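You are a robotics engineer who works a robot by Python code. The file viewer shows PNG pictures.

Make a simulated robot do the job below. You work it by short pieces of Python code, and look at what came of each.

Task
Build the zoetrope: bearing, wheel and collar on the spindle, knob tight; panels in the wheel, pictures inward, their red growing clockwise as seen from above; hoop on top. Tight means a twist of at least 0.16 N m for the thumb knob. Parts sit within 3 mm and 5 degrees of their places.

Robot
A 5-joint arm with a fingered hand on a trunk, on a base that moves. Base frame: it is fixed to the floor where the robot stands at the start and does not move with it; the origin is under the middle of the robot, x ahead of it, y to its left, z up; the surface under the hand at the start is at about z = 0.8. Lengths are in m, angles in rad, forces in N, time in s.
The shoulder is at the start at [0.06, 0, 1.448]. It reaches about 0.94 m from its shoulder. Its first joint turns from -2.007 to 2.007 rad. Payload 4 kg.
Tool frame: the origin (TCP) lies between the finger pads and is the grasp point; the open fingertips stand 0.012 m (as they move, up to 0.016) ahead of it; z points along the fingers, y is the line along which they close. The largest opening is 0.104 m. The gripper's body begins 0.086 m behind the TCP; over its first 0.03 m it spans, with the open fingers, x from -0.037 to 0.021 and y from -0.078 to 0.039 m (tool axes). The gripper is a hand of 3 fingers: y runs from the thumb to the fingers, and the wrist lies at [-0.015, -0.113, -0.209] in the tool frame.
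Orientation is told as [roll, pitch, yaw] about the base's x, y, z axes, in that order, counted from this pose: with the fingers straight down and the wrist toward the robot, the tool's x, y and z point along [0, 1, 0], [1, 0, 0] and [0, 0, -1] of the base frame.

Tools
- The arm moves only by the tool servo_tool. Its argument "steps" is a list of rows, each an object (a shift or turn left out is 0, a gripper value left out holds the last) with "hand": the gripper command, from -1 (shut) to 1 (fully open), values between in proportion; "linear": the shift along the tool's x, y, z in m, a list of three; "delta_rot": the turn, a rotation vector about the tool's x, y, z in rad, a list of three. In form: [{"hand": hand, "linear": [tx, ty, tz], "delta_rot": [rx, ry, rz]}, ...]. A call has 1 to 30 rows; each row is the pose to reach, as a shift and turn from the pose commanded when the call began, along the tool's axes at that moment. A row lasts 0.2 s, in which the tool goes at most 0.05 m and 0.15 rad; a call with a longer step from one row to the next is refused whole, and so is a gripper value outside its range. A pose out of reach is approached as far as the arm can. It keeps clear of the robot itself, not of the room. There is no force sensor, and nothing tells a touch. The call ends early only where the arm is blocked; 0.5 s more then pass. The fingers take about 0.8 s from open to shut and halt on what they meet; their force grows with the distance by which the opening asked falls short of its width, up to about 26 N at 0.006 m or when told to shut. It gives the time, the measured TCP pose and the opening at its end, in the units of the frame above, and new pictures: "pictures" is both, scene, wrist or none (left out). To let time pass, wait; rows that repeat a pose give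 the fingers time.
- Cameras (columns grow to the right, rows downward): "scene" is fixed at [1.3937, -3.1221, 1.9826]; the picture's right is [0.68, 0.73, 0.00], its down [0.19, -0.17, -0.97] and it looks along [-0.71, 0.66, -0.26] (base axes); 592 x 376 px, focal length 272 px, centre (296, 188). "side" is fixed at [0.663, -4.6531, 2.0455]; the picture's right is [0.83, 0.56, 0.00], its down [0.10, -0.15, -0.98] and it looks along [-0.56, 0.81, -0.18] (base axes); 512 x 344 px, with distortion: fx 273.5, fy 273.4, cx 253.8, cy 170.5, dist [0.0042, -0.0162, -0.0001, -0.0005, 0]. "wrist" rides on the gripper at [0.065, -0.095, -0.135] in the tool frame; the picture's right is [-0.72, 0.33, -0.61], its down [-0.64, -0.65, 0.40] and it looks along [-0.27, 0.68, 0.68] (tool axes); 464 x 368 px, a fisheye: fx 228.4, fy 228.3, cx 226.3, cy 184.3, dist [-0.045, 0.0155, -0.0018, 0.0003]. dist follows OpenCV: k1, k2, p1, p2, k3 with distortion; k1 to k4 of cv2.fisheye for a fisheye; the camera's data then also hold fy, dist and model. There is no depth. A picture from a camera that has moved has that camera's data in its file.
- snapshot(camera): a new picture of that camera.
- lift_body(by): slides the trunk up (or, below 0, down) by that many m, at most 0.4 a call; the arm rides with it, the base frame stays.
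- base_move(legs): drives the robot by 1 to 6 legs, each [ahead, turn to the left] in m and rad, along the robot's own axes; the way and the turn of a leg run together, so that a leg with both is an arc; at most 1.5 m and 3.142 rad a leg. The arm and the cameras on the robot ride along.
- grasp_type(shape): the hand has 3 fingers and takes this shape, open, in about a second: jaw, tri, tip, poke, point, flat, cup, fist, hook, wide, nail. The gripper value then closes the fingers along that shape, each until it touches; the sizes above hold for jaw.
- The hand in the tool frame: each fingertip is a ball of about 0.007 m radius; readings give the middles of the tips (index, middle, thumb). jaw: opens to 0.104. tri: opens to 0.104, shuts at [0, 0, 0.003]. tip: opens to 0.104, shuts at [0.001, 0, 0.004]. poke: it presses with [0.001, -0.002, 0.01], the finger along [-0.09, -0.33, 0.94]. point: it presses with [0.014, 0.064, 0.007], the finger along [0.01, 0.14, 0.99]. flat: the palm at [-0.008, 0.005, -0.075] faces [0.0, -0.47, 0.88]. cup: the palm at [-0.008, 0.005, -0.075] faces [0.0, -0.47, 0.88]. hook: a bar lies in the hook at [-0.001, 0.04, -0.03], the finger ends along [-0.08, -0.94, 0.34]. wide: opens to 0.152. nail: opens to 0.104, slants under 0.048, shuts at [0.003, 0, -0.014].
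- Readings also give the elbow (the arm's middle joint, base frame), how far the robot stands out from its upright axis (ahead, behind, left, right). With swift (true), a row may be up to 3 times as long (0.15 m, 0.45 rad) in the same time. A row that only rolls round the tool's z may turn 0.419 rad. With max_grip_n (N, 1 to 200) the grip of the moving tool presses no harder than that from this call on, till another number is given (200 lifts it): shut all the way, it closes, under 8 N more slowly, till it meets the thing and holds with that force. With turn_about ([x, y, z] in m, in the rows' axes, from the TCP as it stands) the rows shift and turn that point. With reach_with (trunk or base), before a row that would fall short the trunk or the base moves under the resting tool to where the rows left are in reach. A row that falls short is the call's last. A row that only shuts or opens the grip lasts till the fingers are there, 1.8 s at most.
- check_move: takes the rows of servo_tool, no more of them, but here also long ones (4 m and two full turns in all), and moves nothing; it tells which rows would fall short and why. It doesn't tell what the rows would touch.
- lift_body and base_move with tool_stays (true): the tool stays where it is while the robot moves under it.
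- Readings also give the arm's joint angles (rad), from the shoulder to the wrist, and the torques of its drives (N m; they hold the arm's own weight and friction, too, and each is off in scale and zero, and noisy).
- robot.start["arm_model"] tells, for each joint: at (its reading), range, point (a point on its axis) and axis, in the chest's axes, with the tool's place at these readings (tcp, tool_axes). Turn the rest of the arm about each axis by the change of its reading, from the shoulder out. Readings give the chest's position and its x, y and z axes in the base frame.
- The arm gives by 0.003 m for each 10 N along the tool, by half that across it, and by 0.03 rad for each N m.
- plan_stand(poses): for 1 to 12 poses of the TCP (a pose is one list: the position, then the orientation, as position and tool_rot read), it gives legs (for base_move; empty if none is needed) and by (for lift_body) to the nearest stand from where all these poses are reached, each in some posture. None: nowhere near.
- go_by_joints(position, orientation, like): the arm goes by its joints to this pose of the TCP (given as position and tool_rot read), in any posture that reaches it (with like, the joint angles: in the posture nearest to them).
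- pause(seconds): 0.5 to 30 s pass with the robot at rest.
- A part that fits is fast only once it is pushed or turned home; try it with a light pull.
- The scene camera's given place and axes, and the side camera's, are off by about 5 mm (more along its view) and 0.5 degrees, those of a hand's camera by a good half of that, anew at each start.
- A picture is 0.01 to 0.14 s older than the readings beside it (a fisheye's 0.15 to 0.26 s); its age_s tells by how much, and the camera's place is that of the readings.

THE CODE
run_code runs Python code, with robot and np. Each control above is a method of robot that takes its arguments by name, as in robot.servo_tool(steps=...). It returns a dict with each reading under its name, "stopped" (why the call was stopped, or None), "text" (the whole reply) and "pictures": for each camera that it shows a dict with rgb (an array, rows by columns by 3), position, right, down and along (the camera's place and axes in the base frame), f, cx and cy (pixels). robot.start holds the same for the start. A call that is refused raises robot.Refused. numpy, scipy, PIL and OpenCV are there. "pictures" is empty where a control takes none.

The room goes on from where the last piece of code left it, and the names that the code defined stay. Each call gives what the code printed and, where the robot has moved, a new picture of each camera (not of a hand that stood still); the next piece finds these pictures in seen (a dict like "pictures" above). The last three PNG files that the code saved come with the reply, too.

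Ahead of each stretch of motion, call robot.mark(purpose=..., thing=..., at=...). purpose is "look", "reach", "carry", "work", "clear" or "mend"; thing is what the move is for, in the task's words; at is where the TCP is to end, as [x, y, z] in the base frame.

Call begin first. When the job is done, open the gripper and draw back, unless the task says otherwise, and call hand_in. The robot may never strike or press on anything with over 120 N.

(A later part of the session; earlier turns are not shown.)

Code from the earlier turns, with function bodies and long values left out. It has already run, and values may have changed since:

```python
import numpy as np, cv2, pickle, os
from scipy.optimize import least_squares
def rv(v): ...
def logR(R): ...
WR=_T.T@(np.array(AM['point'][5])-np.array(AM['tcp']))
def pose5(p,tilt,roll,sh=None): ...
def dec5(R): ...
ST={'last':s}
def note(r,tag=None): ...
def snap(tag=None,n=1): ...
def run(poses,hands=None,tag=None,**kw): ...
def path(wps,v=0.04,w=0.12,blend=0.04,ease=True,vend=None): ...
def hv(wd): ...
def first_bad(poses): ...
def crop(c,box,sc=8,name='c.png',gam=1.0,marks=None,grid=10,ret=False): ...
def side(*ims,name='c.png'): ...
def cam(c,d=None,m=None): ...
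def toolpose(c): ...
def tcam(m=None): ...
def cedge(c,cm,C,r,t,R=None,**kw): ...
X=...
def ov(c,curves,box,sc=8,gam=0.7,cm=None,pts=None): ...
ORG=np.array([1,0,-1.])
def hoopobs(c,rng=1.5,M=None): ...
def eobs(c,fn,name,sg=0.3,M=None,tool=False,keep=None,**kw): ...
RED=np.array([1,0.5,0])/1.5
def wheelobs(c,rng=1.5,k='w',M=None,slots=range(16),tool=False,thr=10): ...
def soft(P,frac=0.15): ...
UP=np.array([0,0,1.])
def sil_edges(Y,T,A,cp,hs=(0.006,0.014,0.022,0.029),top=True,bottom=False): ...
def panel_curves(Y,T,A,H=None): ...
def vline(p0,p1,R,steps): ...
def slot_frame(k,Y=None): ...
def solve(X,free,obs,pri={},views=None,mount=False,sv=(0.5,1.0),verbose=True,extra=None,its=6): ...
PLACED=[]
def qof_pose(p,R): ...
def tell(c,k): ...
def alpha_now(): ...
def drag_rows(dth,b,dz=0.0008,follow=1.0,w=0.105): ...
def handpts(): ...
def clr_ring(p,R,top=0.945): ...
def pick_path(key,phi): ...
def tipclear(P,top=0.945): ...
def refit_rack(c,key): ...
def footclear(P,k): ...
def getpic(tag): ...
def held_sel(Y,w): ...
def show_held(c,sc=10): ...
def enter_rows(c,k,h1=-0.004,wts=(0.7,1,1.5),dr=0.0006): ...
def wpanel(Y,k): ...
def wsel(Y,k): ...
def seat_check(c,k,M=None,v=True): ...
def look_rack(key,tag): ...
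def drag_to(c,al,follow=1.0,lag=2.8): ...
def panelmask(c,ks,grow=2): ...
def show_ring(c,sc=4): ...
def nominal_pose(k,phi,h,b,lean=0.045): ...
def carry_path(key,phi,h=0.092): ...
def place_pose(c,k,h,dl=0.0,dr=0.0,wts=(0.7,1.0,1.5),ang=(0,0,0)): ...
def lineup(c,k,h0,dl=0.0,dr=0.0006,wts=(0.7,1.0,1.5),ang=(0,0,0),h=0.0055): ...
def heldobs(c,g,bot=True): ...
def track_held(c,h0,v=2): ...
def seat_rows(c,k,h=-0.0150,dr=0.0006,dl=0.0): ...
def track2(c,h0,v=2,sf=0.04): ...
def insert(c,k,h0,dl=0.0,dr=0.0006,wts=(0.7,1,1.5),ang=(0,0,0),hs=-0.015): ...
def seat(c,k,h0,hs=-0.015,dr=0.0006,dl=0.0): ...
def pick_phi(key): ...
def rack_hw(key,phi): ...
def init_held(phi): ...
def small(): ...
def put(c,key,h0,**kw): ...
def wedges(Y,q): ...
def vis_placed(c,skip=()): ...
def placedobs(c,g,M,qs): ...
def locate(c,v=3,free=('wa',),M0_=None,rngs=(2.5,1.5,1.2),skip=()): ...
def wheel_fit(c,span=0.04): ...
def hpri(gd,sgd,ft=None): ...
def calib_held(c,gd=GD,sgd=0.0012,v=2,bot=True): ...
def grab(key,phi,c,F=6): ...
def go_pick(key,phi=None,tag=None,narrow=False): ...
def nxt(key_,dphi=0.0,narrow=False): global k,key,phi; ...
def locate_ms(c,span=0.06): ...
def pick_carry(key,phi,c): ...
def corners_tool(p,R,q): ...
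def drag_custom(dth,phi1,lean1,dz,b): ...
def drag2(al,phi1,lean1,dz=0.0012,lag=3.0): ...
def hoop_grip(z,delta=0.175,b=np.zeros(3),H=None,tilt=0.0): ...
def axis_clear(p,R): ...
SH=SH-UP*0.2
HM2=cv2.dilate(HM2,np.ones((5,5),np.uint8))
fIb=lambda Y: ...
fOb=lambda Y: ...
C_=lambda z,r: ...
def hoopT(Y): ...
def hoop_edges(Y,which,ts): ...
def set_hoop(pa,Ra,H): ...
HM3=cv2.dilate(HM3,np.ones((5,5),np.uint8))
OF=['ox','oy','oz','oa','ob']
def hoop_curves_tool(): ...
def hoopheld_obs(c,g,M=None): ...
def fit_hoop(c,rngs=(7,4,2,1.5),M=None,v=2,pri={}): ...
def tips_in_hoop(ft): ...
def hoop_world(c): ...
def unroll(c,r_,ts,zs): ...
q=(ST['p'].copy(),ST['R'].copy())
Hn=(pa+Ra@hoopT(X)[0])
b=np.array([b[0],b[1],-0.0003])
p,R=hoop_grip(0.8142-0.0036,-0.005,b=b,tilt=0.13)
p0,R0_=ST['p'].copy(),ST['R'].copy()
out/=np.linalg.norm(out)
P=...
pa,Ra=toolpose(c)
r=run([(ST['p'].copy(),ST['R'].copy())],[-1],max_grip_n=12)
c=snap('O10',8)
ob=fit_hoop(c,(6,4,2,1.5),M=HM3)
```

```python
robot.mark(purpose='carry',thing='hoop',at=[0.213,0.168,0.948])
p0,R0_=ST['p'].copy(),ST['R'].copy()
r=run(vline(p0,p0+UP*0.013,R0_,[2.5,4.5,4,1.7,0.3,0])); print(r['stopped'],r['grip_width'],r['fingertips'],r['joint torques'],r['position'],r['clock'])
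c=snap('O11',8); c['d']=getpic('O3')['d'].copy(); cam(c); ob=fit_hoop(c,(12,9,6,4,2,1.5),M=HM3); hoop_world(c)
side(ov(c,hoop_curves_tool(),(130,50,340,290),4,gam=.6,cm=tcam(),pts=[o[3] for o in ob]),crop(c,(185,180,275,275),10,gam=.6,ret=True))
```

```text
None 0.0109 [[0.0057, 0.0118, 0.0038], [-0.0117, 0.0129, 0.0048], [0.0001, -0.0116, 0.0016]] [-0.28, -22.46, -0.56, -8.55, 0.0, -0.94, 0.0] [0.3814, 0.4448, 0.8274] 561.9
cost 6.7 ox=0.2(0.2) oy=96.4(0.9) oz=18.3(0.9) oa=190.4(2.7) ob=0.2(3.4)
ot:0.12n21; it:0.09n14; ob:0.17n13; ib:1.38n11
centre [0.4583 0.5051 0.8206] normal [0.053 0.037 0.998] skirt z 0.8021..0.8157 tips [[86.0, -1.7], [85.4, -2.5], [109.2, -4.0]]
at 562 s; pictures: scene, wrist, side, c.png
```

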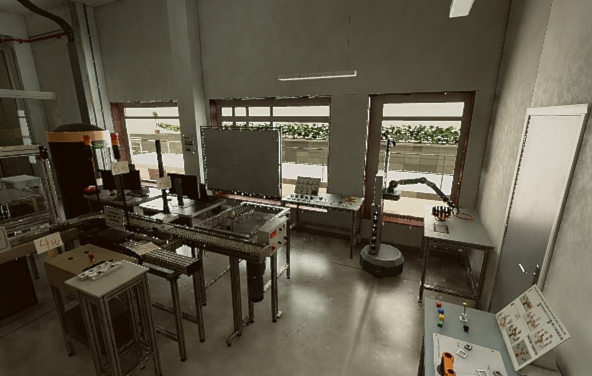

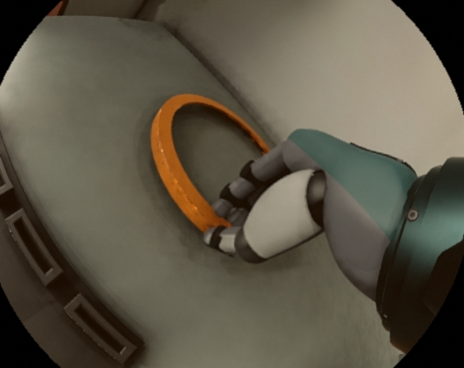

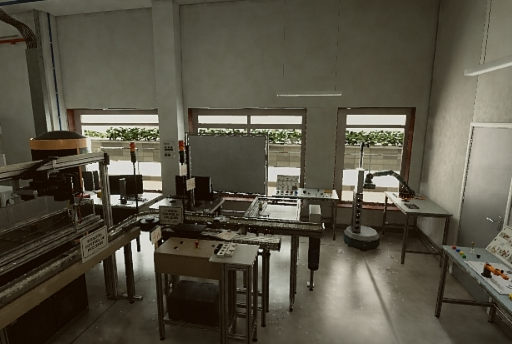

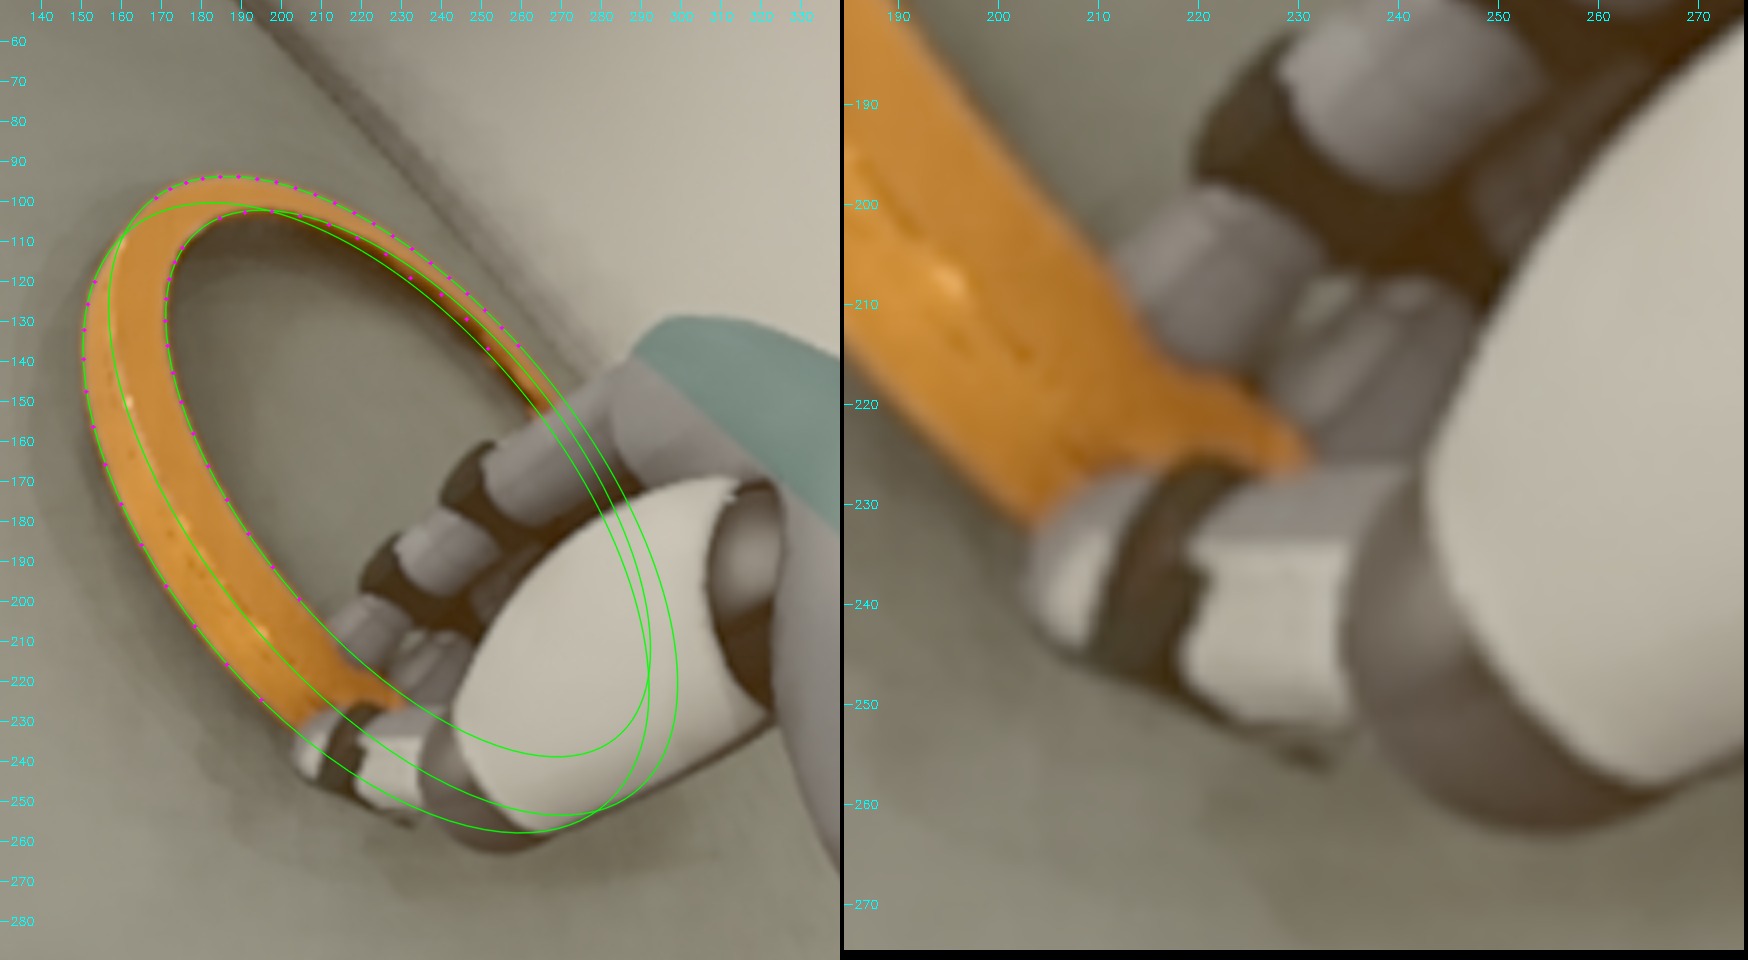

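```python
p0,R0_=ST['p'].copy(),ST['R'].copy()
r=run(vline(p0,p0+UP*0.022,R0_,[4,8,7,2.6,0.4,0])); print(r['stopped'],r['grip_width'],r['fingertips'],r['joint torques'],r['position'],r['clock'])
c=snap('O12',8); c['d']=getpic('O3')['d'].copy(); cam(c); ob=fit_hoop(c,(12,9,6,4,2,1.5),M=HM3); hoop_world(c)
side(ov(c,hoop_curves_tool(),(130,50,340,290),4,gam=.6,cm=tcam(),pts=[o[3] for o in ob]),crop(c,(185,180,275,275),10,gam=.6,ret=True))
```

```text
None 0.0113 [[0.0057, 0.0118, 0.0038], [-0.0098, 0.013, 0.0034], [0.0002, -0.011, 0.0017]] [0.13, -23.11, -0.76, -8.21, 0.04, -0.94, 0.01] [0.3814, 0.4448, 0.8479] 563.2
cost 5.9 ox=3.2(0.2) oy=96.4(0.9) oz=21.0(0.9) oa=215.3(2.7) ob=-18.7(3.2)
ot:0.15n22; it:0.14n14; ob:0.17n13; ib:0.96n12
centre [0.4576 0.5073 0.8387] normal [0.062 0.067 0.996] skirt z 0.8174..0.8367 tips [[86.4, -1.2], [86.2, -0.8], [109.1, -4.1]]
at 563 s; pictures: scene, wrist, side, c.png
```

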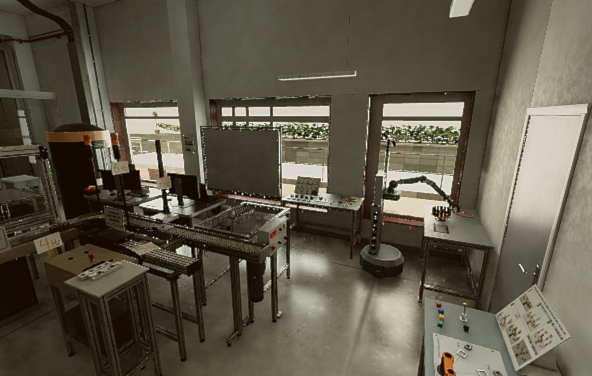

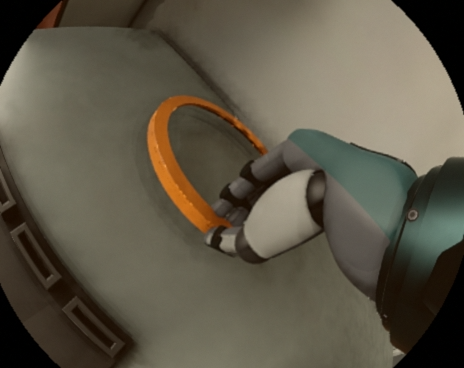

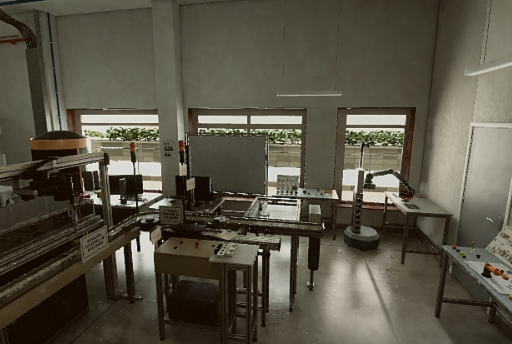

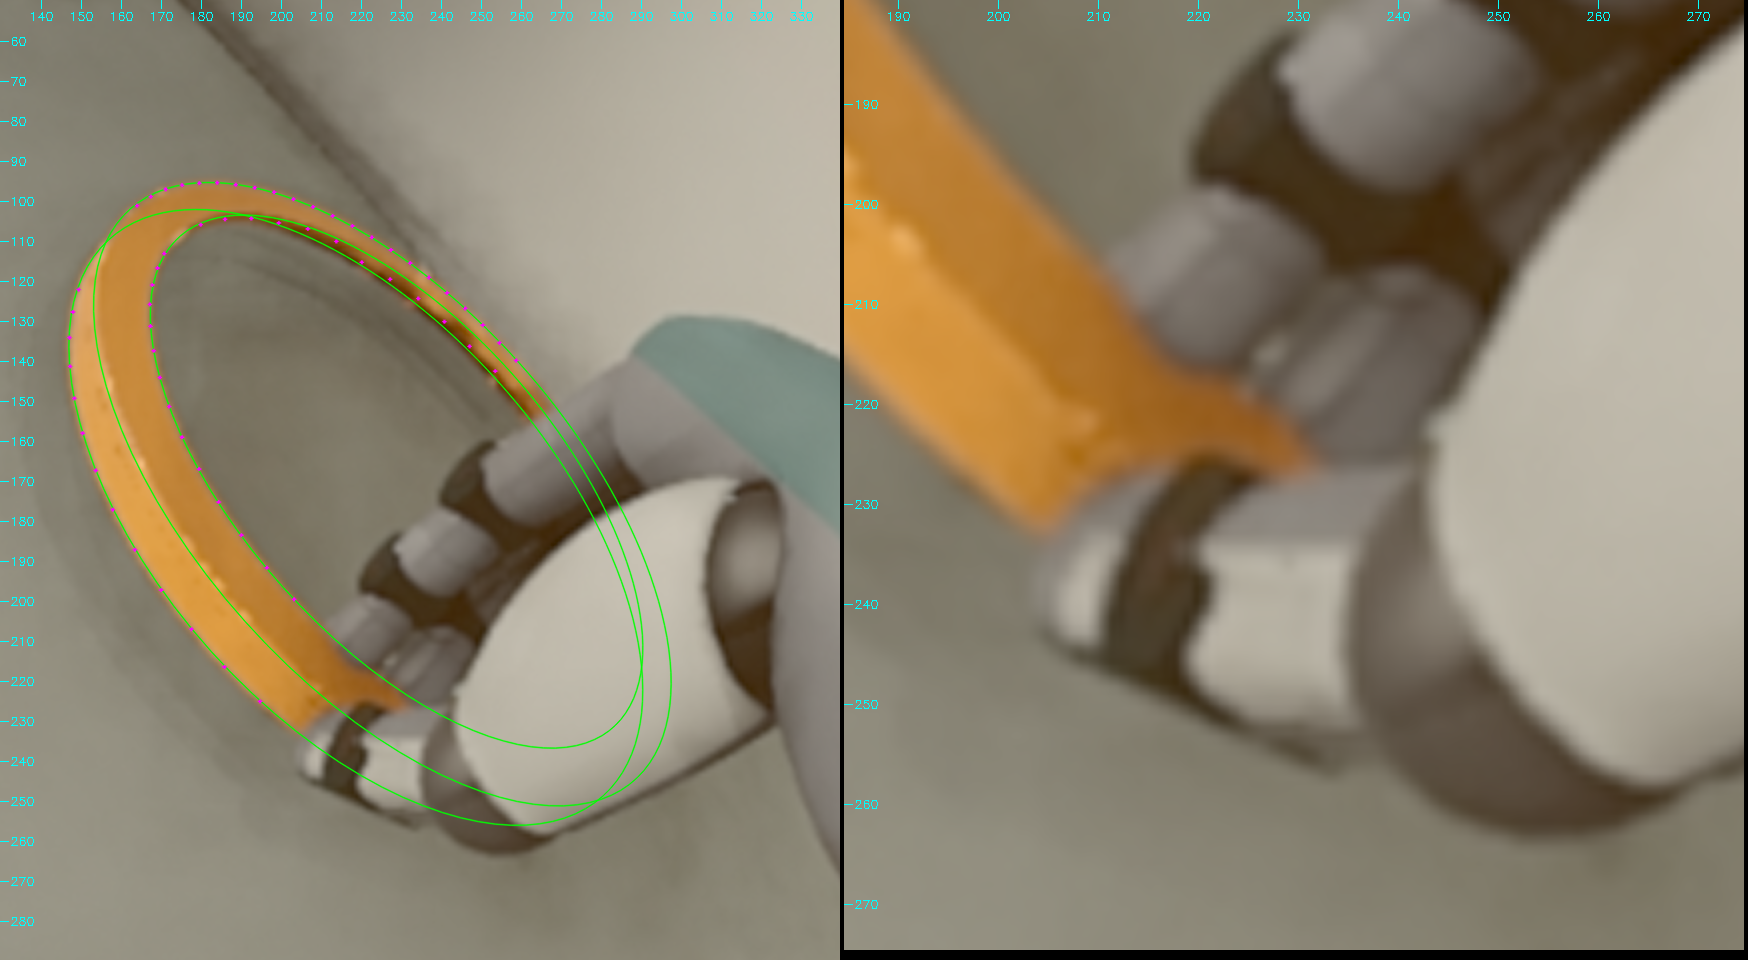

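```python
r=robot.pause(seconds=2.0); note(r); print(r['grip_width'],r['fingertips'],r['position'],r['clock'])
c=snap('O13',8); c['d']=getpic('O3')['d'].copy(); cam(c); ob=fit_hoop(c,(9,6,4,2,1.5),M=HM3); hoop_world(c)
side(ov(c,hoop_curves_tool(),(130,50,340,290),4,gam=.6,cm=tcam(),pts=[o[3] for o in ob]),crop(c,(185,180,275,275),10,gam=.6,ret=True))
```

```text
0.0109 [[0.0057, 0.0118, 0.0038], [-0.0098, 0.013, 0.0034], [-0.0003, -0.0116, 0.0027]] [0.3815, 0.4449, 0.848] 565.2
cost 5.7 ox=2.9(0.2) oy=96.3(0.9) oz=20.7(0.9) oa=212.4(2.7) ob=-18.6(3.2)
ot:0.15n22; it:0.16n14; ob:0.18n13; ib:0.73n12
centre [0.4577 0.5071 0.839 ] normal [0.059 0.065 0.996] skirt z 0.8180..0.8368 tips [[86.2, -1.2], [86.0, -0.8], [109.3, -5.2]]
at 565 s; pictures: scene, wrist, side, c.png
```

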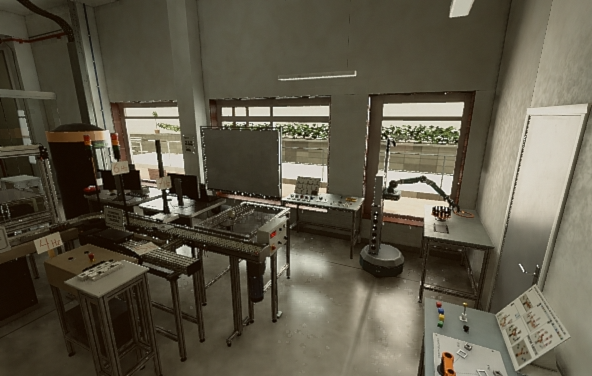

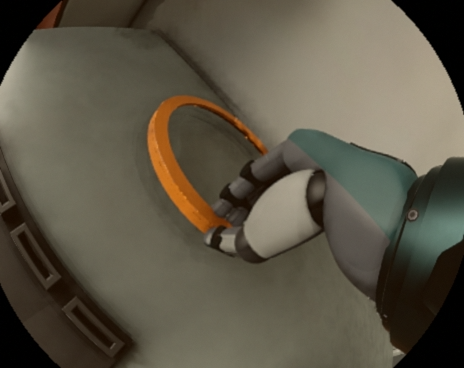

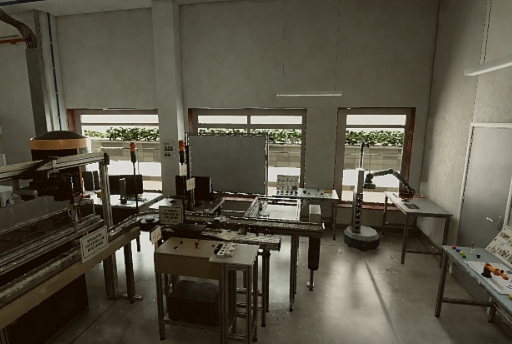

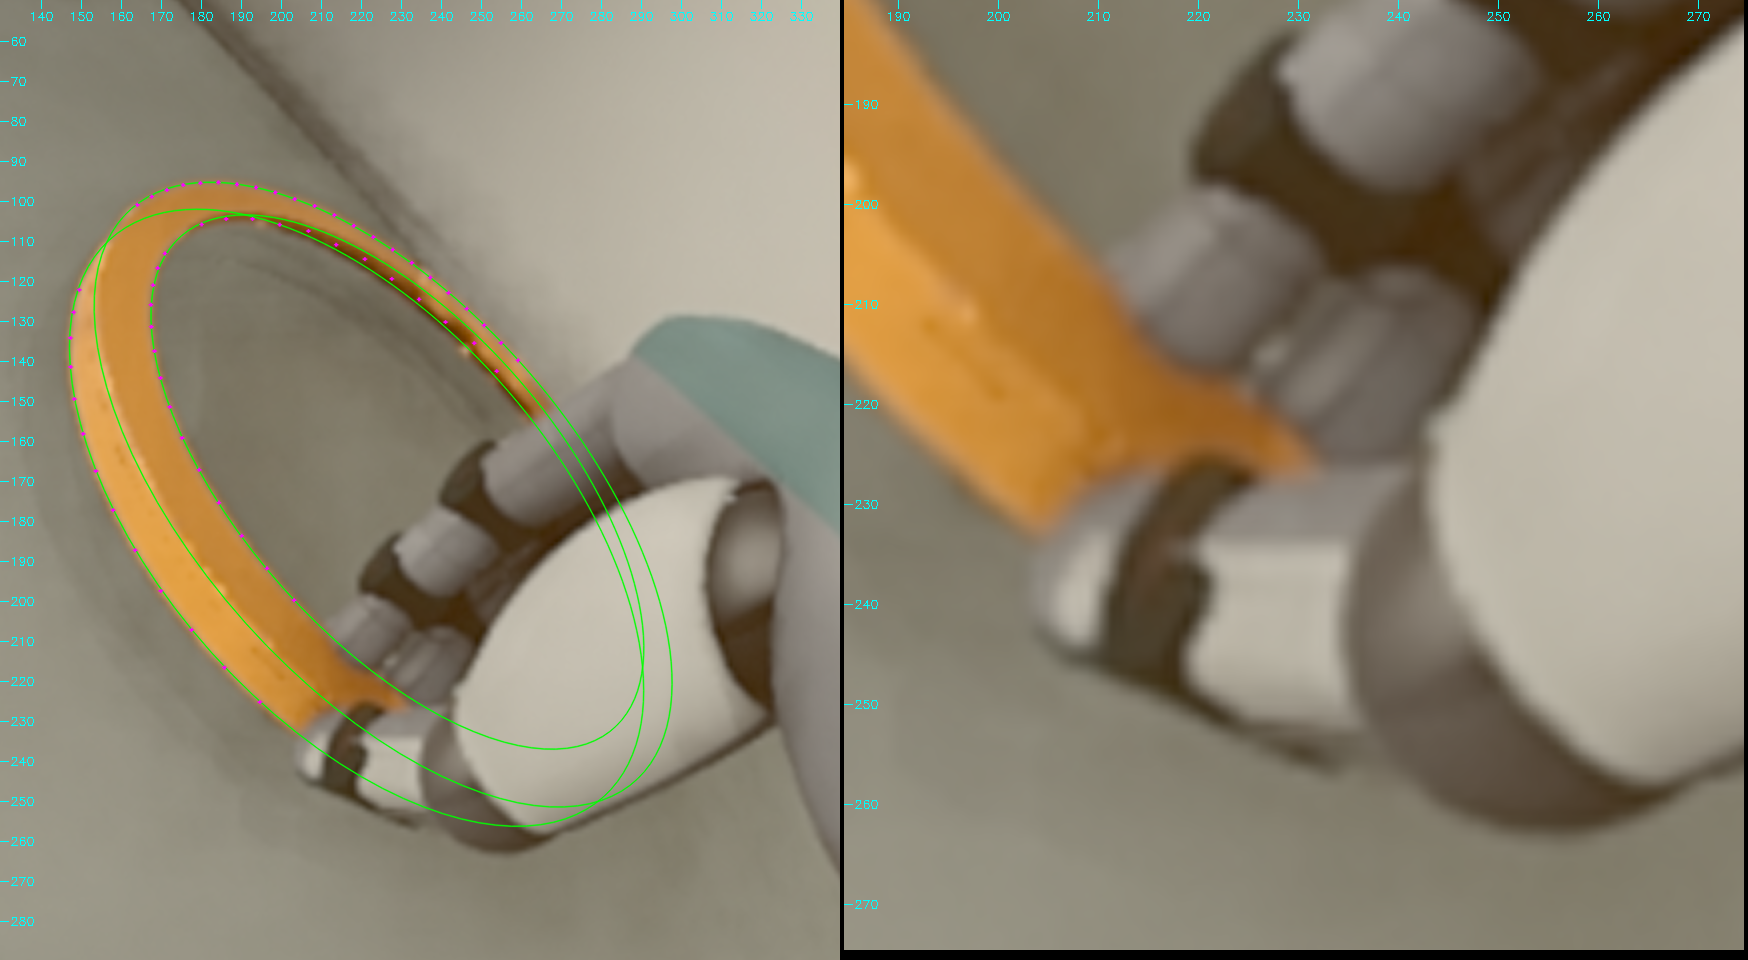

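```python
ZT=0.944
def hoop_pose(Cw,b=np.zeros(3),n=np.array([0,0,1.]),dR=np.eye(3)):
    """commanded pose that puts the centre of the hoop's top at Cw with normal n"""
    C,A=hoopT(X)
    def mk(x):
        p=np.array(Cw,float)
        for _ in range(8): R=pose5(p,x[0],x[1])[0]; p=Cw-b-dR@R@C
        return p,pose5(p,x[0],x[1])[0]
    s_=least_squares(lambda x:(dR@mk(x)[1]@A[:,2]-n)[:2],[0.2,0.0],diff_step=1e-4,x_scale=0.1); return mk(s_.x)
p1,R1=hoop_pose(np.array([X['wx'],X['wy'],ZT+0.0125+0.02]),b=np.array([0,-0.001,0.0005])); _,t1,r1=dec5(R1); print(np.round(p1,4),t1,r1)
p0=ST['p'].copy(); a=np.r_[p0[:2]+(p1-p0)[:2]*0.08,1.0]; b_=np.r_[p0[:2]+(p1-p0)[:2]*0.85,1.0]
P=soft(path([(a,t1,r1),(b_,t1,r1),(p1,t1,r1)],v=0.024,blend=0.06)); P=[(p0+(P[0][0]-p0)*0.35,ST['R']@rv(logR(ST['R'].T@P[0][1])*0.35))]+P+[P[-1]]*2
def hoop_gap(p,R):
    W=p+hoop_edges(X,'ob',np.linspace(0,2*np.pi,60))[0]@R.T; d=np.maximum(np.hypot(W[:,0]-X['sx'],W[:,1]-X['sy'])-0.101,0); return np.hypot(d,np.maximum(W[:,2]-0.9455,0)).min()
for q in P: print(np.round(q[0],3),np.round(dec5(q[1]),3),round(hoop_gap(*q)*1e3),axis_clear(*q)[0],round(clr_ring(*q)*1e3))
print(len(P),first_bad(P))
```

```text
[0.2146 0.1557 0.9759] 0.21254835190245513 0.024528498489310744
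[0.381 0.445 0.854] [0.656 0.132 0.001] 141 99 57
[0.38  0.444 0.862] [0.655 0.137 0.002] 140 102 60
[0.378 0.44  0.883] [0.653 0.148 0.005] 136 110 67
[0.376 0.437 0.906] [0.651 0.161 0.009] 132 119 70
[0.374 0.433 0.93 ] [0.648 0.174 0.013] 127 131 80
[0.372 0.429 0.953] [0.646 0.187 0.017] 123 144 93
[0.367 0.42  0.974] [0.64  0.198 0.02 ] 114 157 103
[0.358 0.405 0.99 ] [0.63  0.207 0.023] 101 164 104
[0.347 0.386 0.998] [0.617 0.212 0.024] 83 166 101
[0.335 0.366 1.   ] [0.603 0.213 0.025] 64 164 96
[0.324 0.345 1.   ] [0.587 0.213 0.025] 49 163 94
[0.312 0.325 1.   ] [0.57  0.213 0.025] 43 163 94
[0.3   0.304 1.   ] [0.552 0.213 0.025] 43 163 94
[0.288 0.284 1.   ] [0.533 0.213 0.025] 43 164 94
[0.277 0.263 1.   ] [0.513 0.213 0.025] 43 163 94
[0.265 0.243 1.   ] [0.49  0.213 0.025] 43 163 94
[0.253 0.222 1.   ] [0.466 0.213 0.025] 43 163 94
[0.241 0.202 0.998] [0.441 0.213 0.025] 40 163 92
[0.23  0.182 0.991] [0.414 0.213 0.025] 33 160 89
[0.22  0.165 0.981] [0.389 0.213 0.025] 24 157 88
[0.215 0.157 0.977] [0.377 0.213 0.025] 20 156 89
[0.215 0.156 0.976] [0.375 0.213 0.025] 19 156 89
[0.215 0.156 0.976] [0.375 0.213 0.025] 19 156 89
[0.215 0.156 0.976] [0.375 0.213 0.025] 19 156 89
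24 (None, None)
at 565 s; pictures: scene, wrist, side
```

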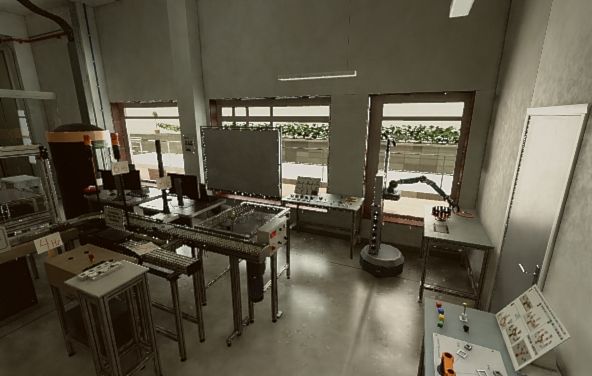

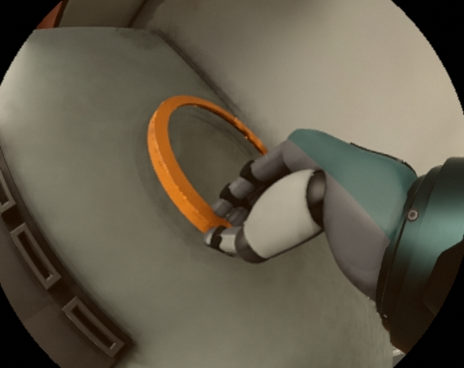

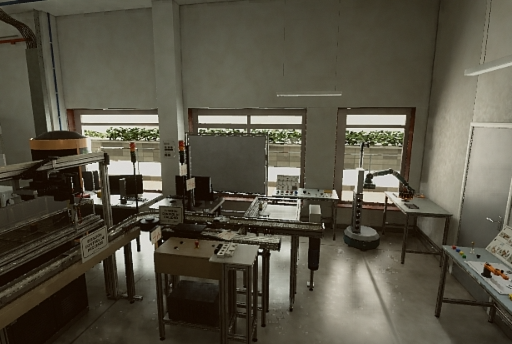

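```python
p1=p1+UP*0.01; b_=np.r_[p0[:2]+(p1-p0)[:2]*0.85,1.0]
P=soft(path([(a,t1,r1),(b_,t1,r1),(p1,t1,r1)],v=0.024,blend=0.06)); P=[(p0+(P[0][0]-p0)*0.35,ST['R']@rv(logR(ST['R'].T@P[0][1])*0.35))]+P+[P[-1]]
r=run(P); print(r['stopped'],r['grip_width'],r['fingertips'],r['joint torques'],r['position'],r['clock'])
c=snap('Q1',10); cam(c)
side(crop(c,(110,60,380,330),5,gam=.65,ret=True,grid=20))
```

```text
None 0.0108 [[0.0057, 0.0118, 0.0038], [-0.0098, 0.013, 0.0034], [-0.0003, -0.0116, 0.0027]] [-0.42, -11.43, -0.5, -5.32, 0.01, -0.97, 0.03] [0.2137, 0.1543, 0.9864] 570.3
at 570 s; pictures: scene, wrist, side, c.png
```

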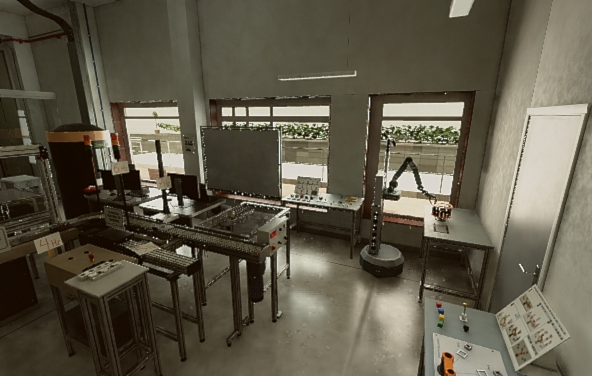

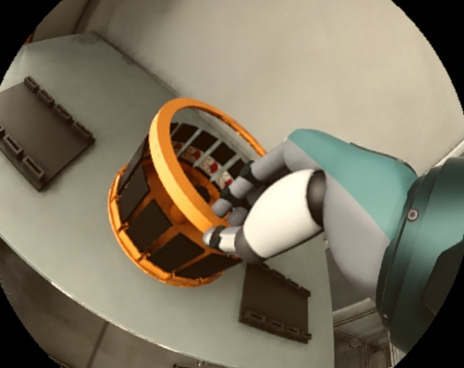

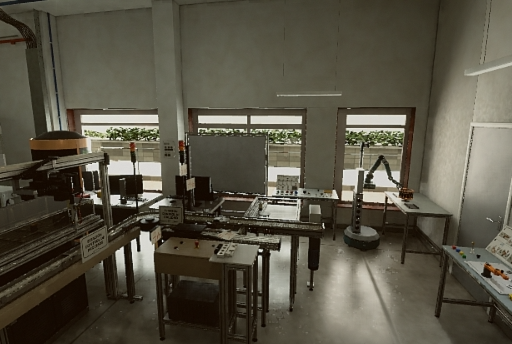

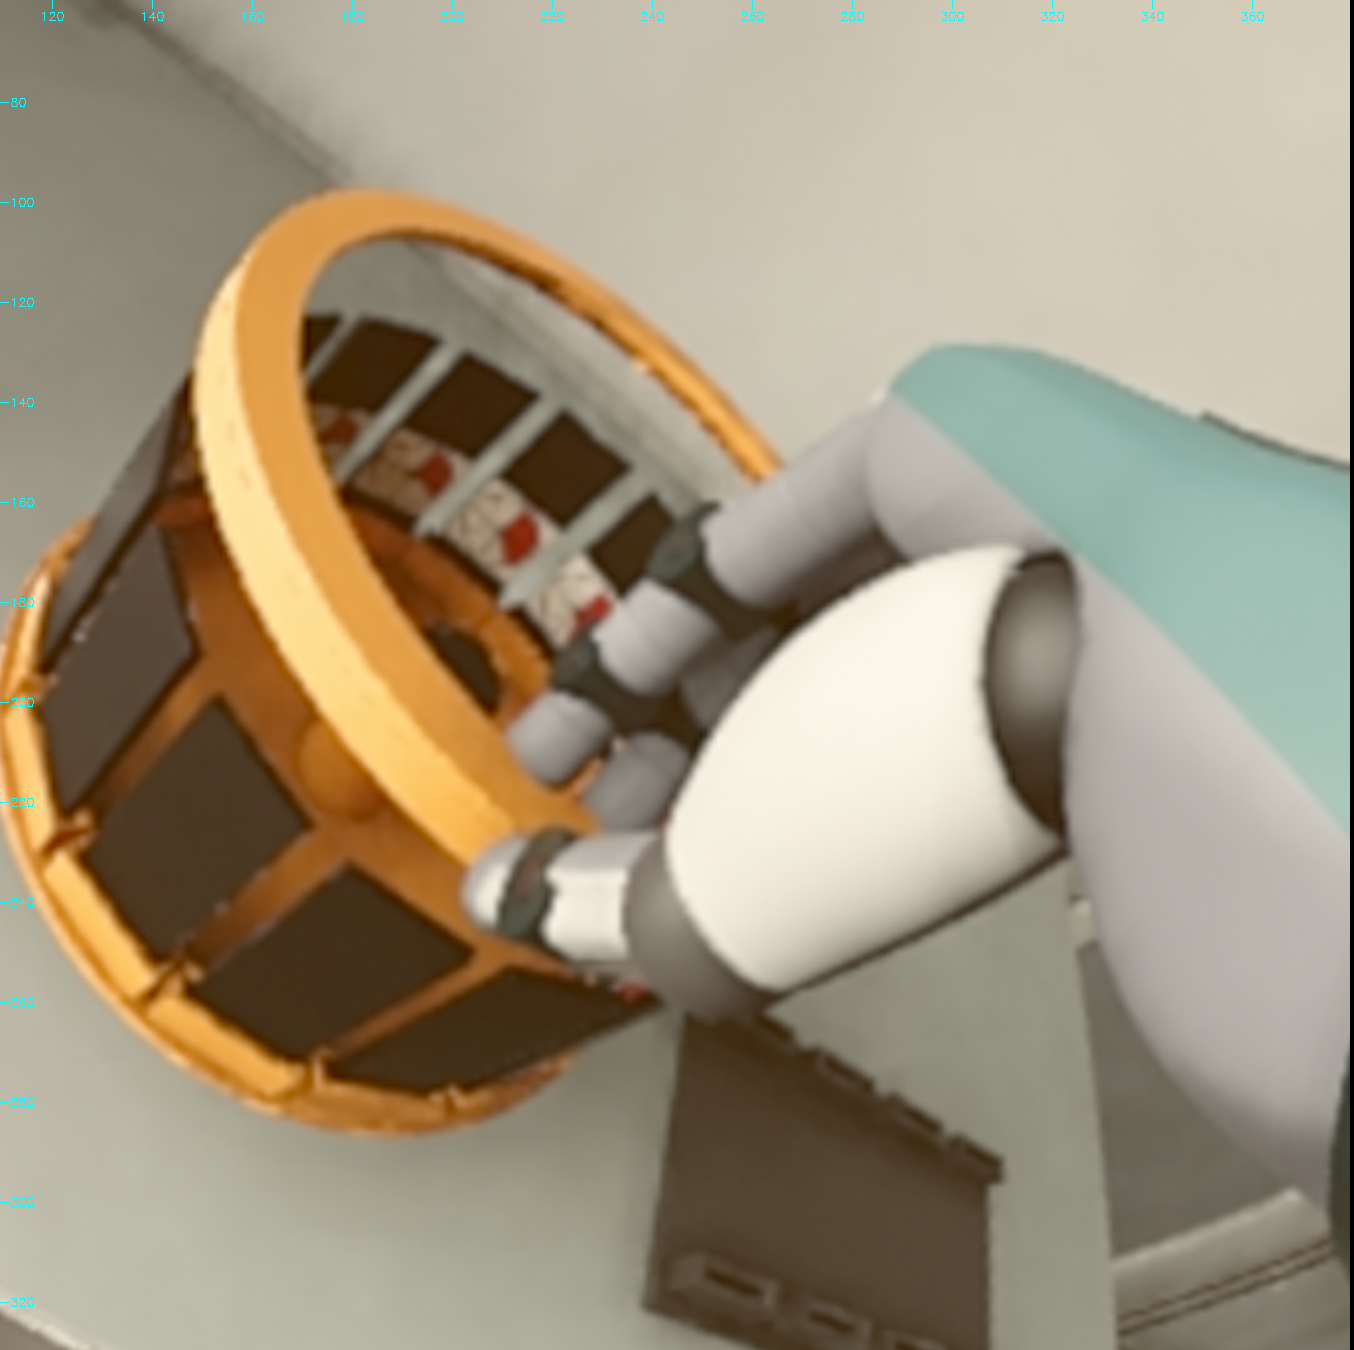

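```python
import inspect
c=getpic('Q1')
print(c.keys()); print({k:(np.round(v,4) if np.isscalar(v) else v) for k,v in X.items() if not k.startswith('w') or k in('wx','wy','wz','wa')})
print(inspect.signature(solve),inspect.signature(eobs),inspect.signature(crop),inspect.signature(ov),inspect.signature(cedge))
print(OF,ORG,RED,vis_placed(c))
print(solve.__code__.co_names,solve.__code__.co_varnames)
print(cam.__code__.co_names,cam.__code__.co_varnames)
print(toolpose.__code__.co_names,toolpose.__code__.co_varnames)
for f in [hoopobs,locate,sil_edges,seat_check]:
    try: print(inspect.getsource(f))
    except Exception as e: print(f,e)
```

```text
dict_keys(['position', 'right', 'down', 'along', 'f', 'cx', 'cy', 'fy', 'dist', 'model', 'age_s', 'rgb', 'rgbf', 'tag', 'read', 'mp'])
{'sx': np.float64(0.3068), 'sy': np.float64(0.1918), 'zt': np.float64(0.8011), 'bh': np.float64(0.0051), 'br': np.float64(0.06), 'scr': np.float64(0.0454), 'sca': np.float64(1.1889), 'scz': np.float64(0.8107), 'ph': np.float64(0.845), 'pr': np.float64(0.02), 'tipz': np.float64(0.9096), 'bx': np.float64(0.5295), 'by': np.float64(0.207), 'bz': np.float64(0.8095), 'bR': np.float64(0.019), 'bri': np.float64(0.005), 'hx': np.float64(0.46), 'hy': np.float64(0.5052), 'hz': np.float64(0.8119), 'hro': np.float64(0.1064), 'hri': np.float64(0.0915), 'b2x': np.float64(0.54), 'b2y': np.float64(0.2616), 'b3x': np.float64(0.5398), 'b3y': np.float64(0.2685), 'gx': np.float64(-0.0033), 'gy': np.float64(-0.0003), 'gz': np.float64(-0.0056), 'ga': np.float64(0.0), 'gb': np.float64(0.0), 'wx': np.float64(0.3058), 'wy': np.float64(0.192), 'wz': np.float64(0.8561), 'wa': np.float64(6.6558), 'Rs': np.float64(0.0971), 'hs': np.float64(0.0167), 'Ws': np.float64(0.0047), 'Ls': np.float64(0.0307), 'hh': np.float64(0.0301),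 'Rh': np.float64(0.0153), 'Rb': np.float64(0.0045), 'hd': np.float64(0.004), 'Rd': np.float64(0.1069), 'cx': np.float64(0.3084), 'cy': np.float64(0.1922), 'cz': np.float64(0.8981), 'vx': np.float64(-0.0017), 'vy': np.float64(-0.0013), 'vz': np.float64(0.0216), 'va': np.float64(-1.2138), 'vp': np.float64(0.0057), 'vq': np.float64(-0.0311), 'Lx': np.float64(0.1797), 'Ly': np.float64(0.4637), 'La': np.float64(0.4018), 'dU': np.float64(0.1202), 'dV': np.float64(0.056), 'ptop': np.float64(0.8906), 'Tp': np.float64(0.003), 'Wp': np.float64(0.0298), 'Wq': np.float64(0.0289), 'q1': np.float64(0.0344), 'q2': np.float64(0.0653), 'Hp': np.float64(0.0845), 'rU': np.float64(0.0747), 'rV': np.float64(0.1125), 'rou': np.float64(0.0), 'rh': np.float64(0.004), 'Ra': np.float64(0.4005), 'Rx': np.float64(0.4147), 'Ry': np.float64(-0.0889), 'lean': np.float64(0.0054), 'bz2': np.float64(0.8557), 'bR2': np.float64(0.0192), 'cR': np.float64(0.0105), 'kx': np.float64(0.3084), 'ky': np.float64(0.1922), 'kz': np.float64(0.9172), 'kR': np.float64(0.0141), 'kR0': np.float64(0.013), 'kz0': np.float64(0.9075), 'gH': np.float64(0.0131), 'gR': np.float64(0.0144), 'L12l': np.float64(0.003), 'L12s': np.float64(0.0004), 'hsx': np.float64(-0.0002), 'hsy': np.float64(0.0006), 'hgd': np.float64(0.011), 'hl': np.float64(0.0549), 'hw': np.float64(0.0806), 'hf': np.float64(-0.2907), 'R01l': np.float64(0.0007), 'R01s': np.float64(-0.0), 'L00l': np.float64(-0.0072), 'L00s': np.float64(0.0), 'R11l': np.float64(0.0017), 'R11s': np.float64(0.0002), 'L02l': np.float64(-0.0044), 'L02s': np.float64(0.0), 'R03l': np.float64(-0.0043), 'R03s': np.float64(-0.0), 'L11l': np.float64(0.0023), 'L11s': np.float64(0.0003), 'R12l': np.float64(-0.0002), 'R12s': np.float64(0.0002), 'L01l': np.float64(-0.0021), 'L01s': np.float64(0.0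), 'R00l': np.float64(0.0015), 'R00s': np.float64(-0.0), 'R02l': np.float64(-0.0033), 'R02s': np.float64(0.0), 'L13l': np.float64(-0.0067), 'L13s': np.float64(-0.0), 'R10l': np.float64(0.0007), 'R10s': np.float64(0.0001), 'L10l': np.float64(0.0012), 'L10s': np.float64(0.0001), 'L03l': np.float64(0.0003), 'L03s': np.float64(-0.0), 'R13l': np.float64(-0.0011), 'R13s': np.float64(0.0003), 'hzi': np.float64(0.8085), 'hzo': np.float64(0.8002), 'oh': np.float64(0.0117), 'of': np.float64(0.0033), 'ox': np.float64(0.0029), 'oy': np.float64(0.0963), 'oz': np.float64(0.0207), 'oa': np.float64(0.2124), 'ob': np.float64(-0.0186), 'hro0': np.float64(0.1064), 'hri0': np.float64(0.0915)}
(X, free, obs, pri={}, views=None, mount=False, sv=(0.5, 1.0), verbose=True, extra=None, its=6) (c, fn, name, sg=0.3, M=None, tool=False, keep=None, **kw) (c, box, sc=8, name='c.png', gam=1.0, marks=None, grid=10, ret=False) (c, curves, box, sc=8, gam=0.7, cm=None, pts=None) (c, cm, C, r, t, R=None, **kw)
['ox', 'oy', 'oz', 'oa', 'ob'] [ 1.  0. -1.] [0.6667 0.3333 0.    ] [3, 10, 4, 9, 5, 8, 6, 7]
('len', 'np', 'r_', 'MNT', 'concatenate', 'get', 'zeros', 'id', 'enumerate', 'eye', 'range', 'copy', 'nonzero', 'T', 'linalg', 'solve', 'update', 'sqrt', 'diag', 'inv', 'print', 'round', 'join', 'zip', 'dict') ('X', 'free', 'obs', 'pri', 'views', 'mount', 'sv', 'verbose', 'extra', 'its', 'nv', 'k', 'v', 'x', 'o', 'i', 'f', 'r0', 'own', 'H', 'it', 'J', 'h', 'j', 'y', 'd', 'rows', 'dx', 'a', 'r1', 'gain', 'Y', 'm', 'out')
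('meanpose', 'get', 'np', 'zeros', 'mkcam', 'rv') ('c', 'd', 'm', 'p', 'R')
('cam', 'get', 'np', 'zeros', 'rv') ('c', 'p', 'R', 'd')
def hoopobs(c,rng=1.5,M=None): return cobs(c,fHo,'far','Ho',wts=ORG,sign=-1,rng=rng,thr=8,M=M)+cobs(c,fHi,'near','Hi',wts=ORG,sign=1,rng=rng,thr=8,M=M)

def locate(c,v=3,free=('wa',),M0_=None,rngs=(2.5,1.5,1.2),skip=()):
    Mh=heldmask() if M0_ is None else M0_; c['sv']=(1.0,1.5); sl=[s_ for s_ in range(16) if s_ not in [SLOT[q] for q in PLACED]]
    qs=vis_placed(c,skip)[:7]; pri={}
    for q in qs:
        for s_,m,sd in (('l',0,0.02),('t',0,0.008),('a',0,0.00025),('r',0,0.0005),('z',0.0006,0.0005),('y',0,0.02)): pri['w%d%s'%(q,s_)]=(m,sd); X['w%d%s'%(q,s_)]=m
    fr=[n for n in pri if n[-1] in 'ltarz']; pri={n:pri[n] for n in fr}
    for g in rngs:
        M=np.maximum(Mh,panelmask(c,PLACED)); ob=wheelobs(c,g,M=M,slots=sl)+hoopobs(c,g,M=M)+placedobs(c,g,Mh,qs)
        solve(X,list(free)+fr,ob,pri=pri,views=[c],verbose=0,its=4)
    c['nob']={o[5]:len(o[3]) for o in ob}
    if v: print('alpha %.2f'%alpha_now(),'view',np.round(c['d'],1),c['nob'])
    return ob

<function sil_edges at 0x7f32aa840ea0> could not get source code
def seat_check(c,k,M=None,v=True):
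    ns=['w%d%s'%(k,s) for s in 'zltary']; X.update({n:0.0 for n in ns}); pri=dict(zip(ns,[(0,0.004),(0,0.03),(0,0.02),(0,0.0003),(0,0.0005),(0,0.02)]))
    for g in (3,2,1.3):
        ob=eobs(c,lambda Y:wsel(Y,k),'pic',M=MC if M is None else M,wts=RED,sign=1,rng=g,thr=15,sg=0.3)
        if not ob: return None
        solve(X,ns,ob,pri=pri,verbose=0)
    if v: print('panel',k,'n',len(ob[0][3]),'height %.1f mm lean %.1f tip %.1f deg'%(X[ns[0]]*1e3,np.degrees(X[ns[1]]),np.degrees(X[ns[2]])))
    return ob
at 570 s; pictures: none, as the robot has not moved
```

```python
from PIL import Image
c=getpic('Q1'); print(c['mp'], c.get('d'))
ts=np.linspace(0,2*np.pi,200)
pa,Ra=toolpose(c)
curves=[pa+hoop_edges(X,w,ts)[0]@Ra.T for w in ('ot','it','ob','ib')]
for q in PLACED: 
    curves+=panel_curves(*wpanel(X,q))[:1]
r=ov(c,curves,(40,40,420,368),sc=4)
print(type(r))
crop(c,(40,40,420,368),sc=4,name='raw.png',grid=20)
```

```text
(array([0.2142, 0.1542, 0.9864]), array([[-0.351 ,  0.9175,  0.1872],
       [ 0.9362,  0.3395,  0.0913],
       [ 0.0202,  0.2073, -0.9781]])) None
Traceback (most recent call last):
  File "code201", line 7, in <module>
    curves+=panel_curves(*wpanel(X,q))[:1]
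            ~~~~~~~~~~~~^^^^^^^^^^^^^^
TypeError: panel_curves() missing 1 required positional argument: 'A'
at 570 s; pictures: none, as the robot has not moved
```

```python
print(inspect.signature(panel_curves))
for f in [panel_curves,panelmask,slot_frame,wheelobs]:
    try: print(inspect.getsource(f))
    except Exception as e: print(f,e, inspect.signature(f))
def pbox(Y,q):
    T,A=wpanel(Y,q); w=Y['Wp']/2; t=0.0015; out=[]
    for y in (-t,t):
        L=np.array([(-w,y,-0.0705),(-w,y,0.014),(w,y,0.014),(w,y,-0.0705)])
        out.append(T+np.concatenate([np.linspace(L[i],L[i+1],8) for i in range(3)])@A.T)
    return out
curves=[pa+hoop_edges(X,w,ts)[0]@Ra.T for w in ('ot','it','ob','ib')]
for q in PLACED: curves+=pbox(X,q)[1:]
r=ov(c,curves,(40,40,420,368),sc=4)
crop(c,(40,40,420,368),sc=4,name='raw.png',grid=20)
```

```text
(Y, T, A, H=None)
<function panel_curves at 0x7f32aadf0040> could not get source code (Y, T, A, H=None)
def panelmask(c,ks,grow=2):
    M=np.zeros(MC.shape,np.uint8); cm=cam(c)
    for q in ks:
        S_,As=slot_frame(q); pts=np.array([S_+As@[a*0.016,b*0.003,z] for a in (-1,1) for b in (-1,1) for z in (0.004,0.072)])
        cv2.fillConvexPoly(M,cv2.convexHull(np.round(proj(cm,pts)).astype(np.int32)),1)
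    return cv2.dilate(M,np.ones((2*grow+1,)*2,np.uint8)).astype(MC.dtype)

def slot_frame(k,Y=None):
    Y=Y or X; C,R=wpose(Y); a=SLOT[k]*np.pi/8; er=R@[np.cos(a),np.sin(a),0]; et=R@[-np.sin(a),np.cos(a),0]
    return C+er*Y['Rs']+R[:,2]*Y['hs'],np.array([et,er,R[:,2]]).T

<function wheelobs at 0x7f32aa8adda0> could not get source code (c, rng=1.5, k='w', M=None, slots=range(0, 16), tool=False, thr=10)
at 570 s; pictures: raw.png
```

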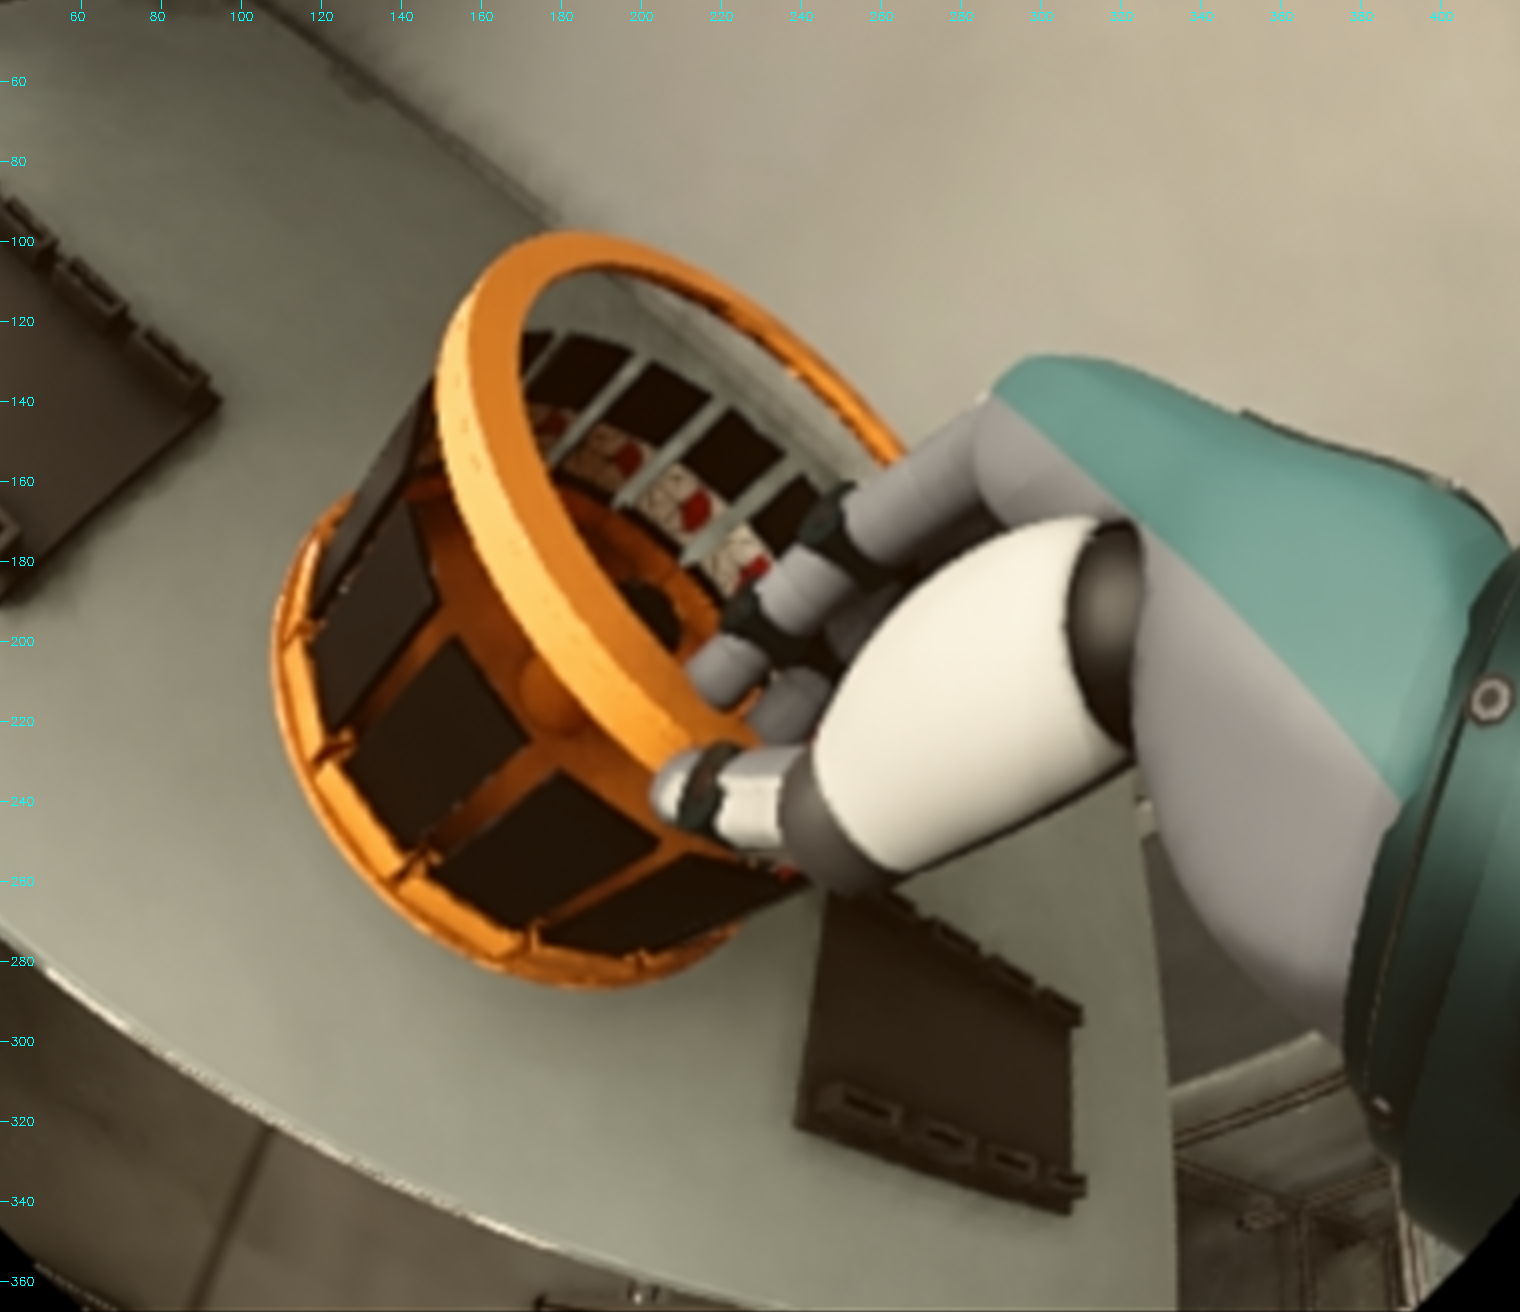

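```python
print(type(r), getattr(r,'shape',None))
r=ov(c,curves,(95,85,275,295),sc=7)
(Image.fromarray(r) if isinstance(r,np.ndarray) else r).save('o.png')
```

```text
<class 'numpy.ndarray'> (1312, 1520, 3)
at 570 s; pictures: o.png
```

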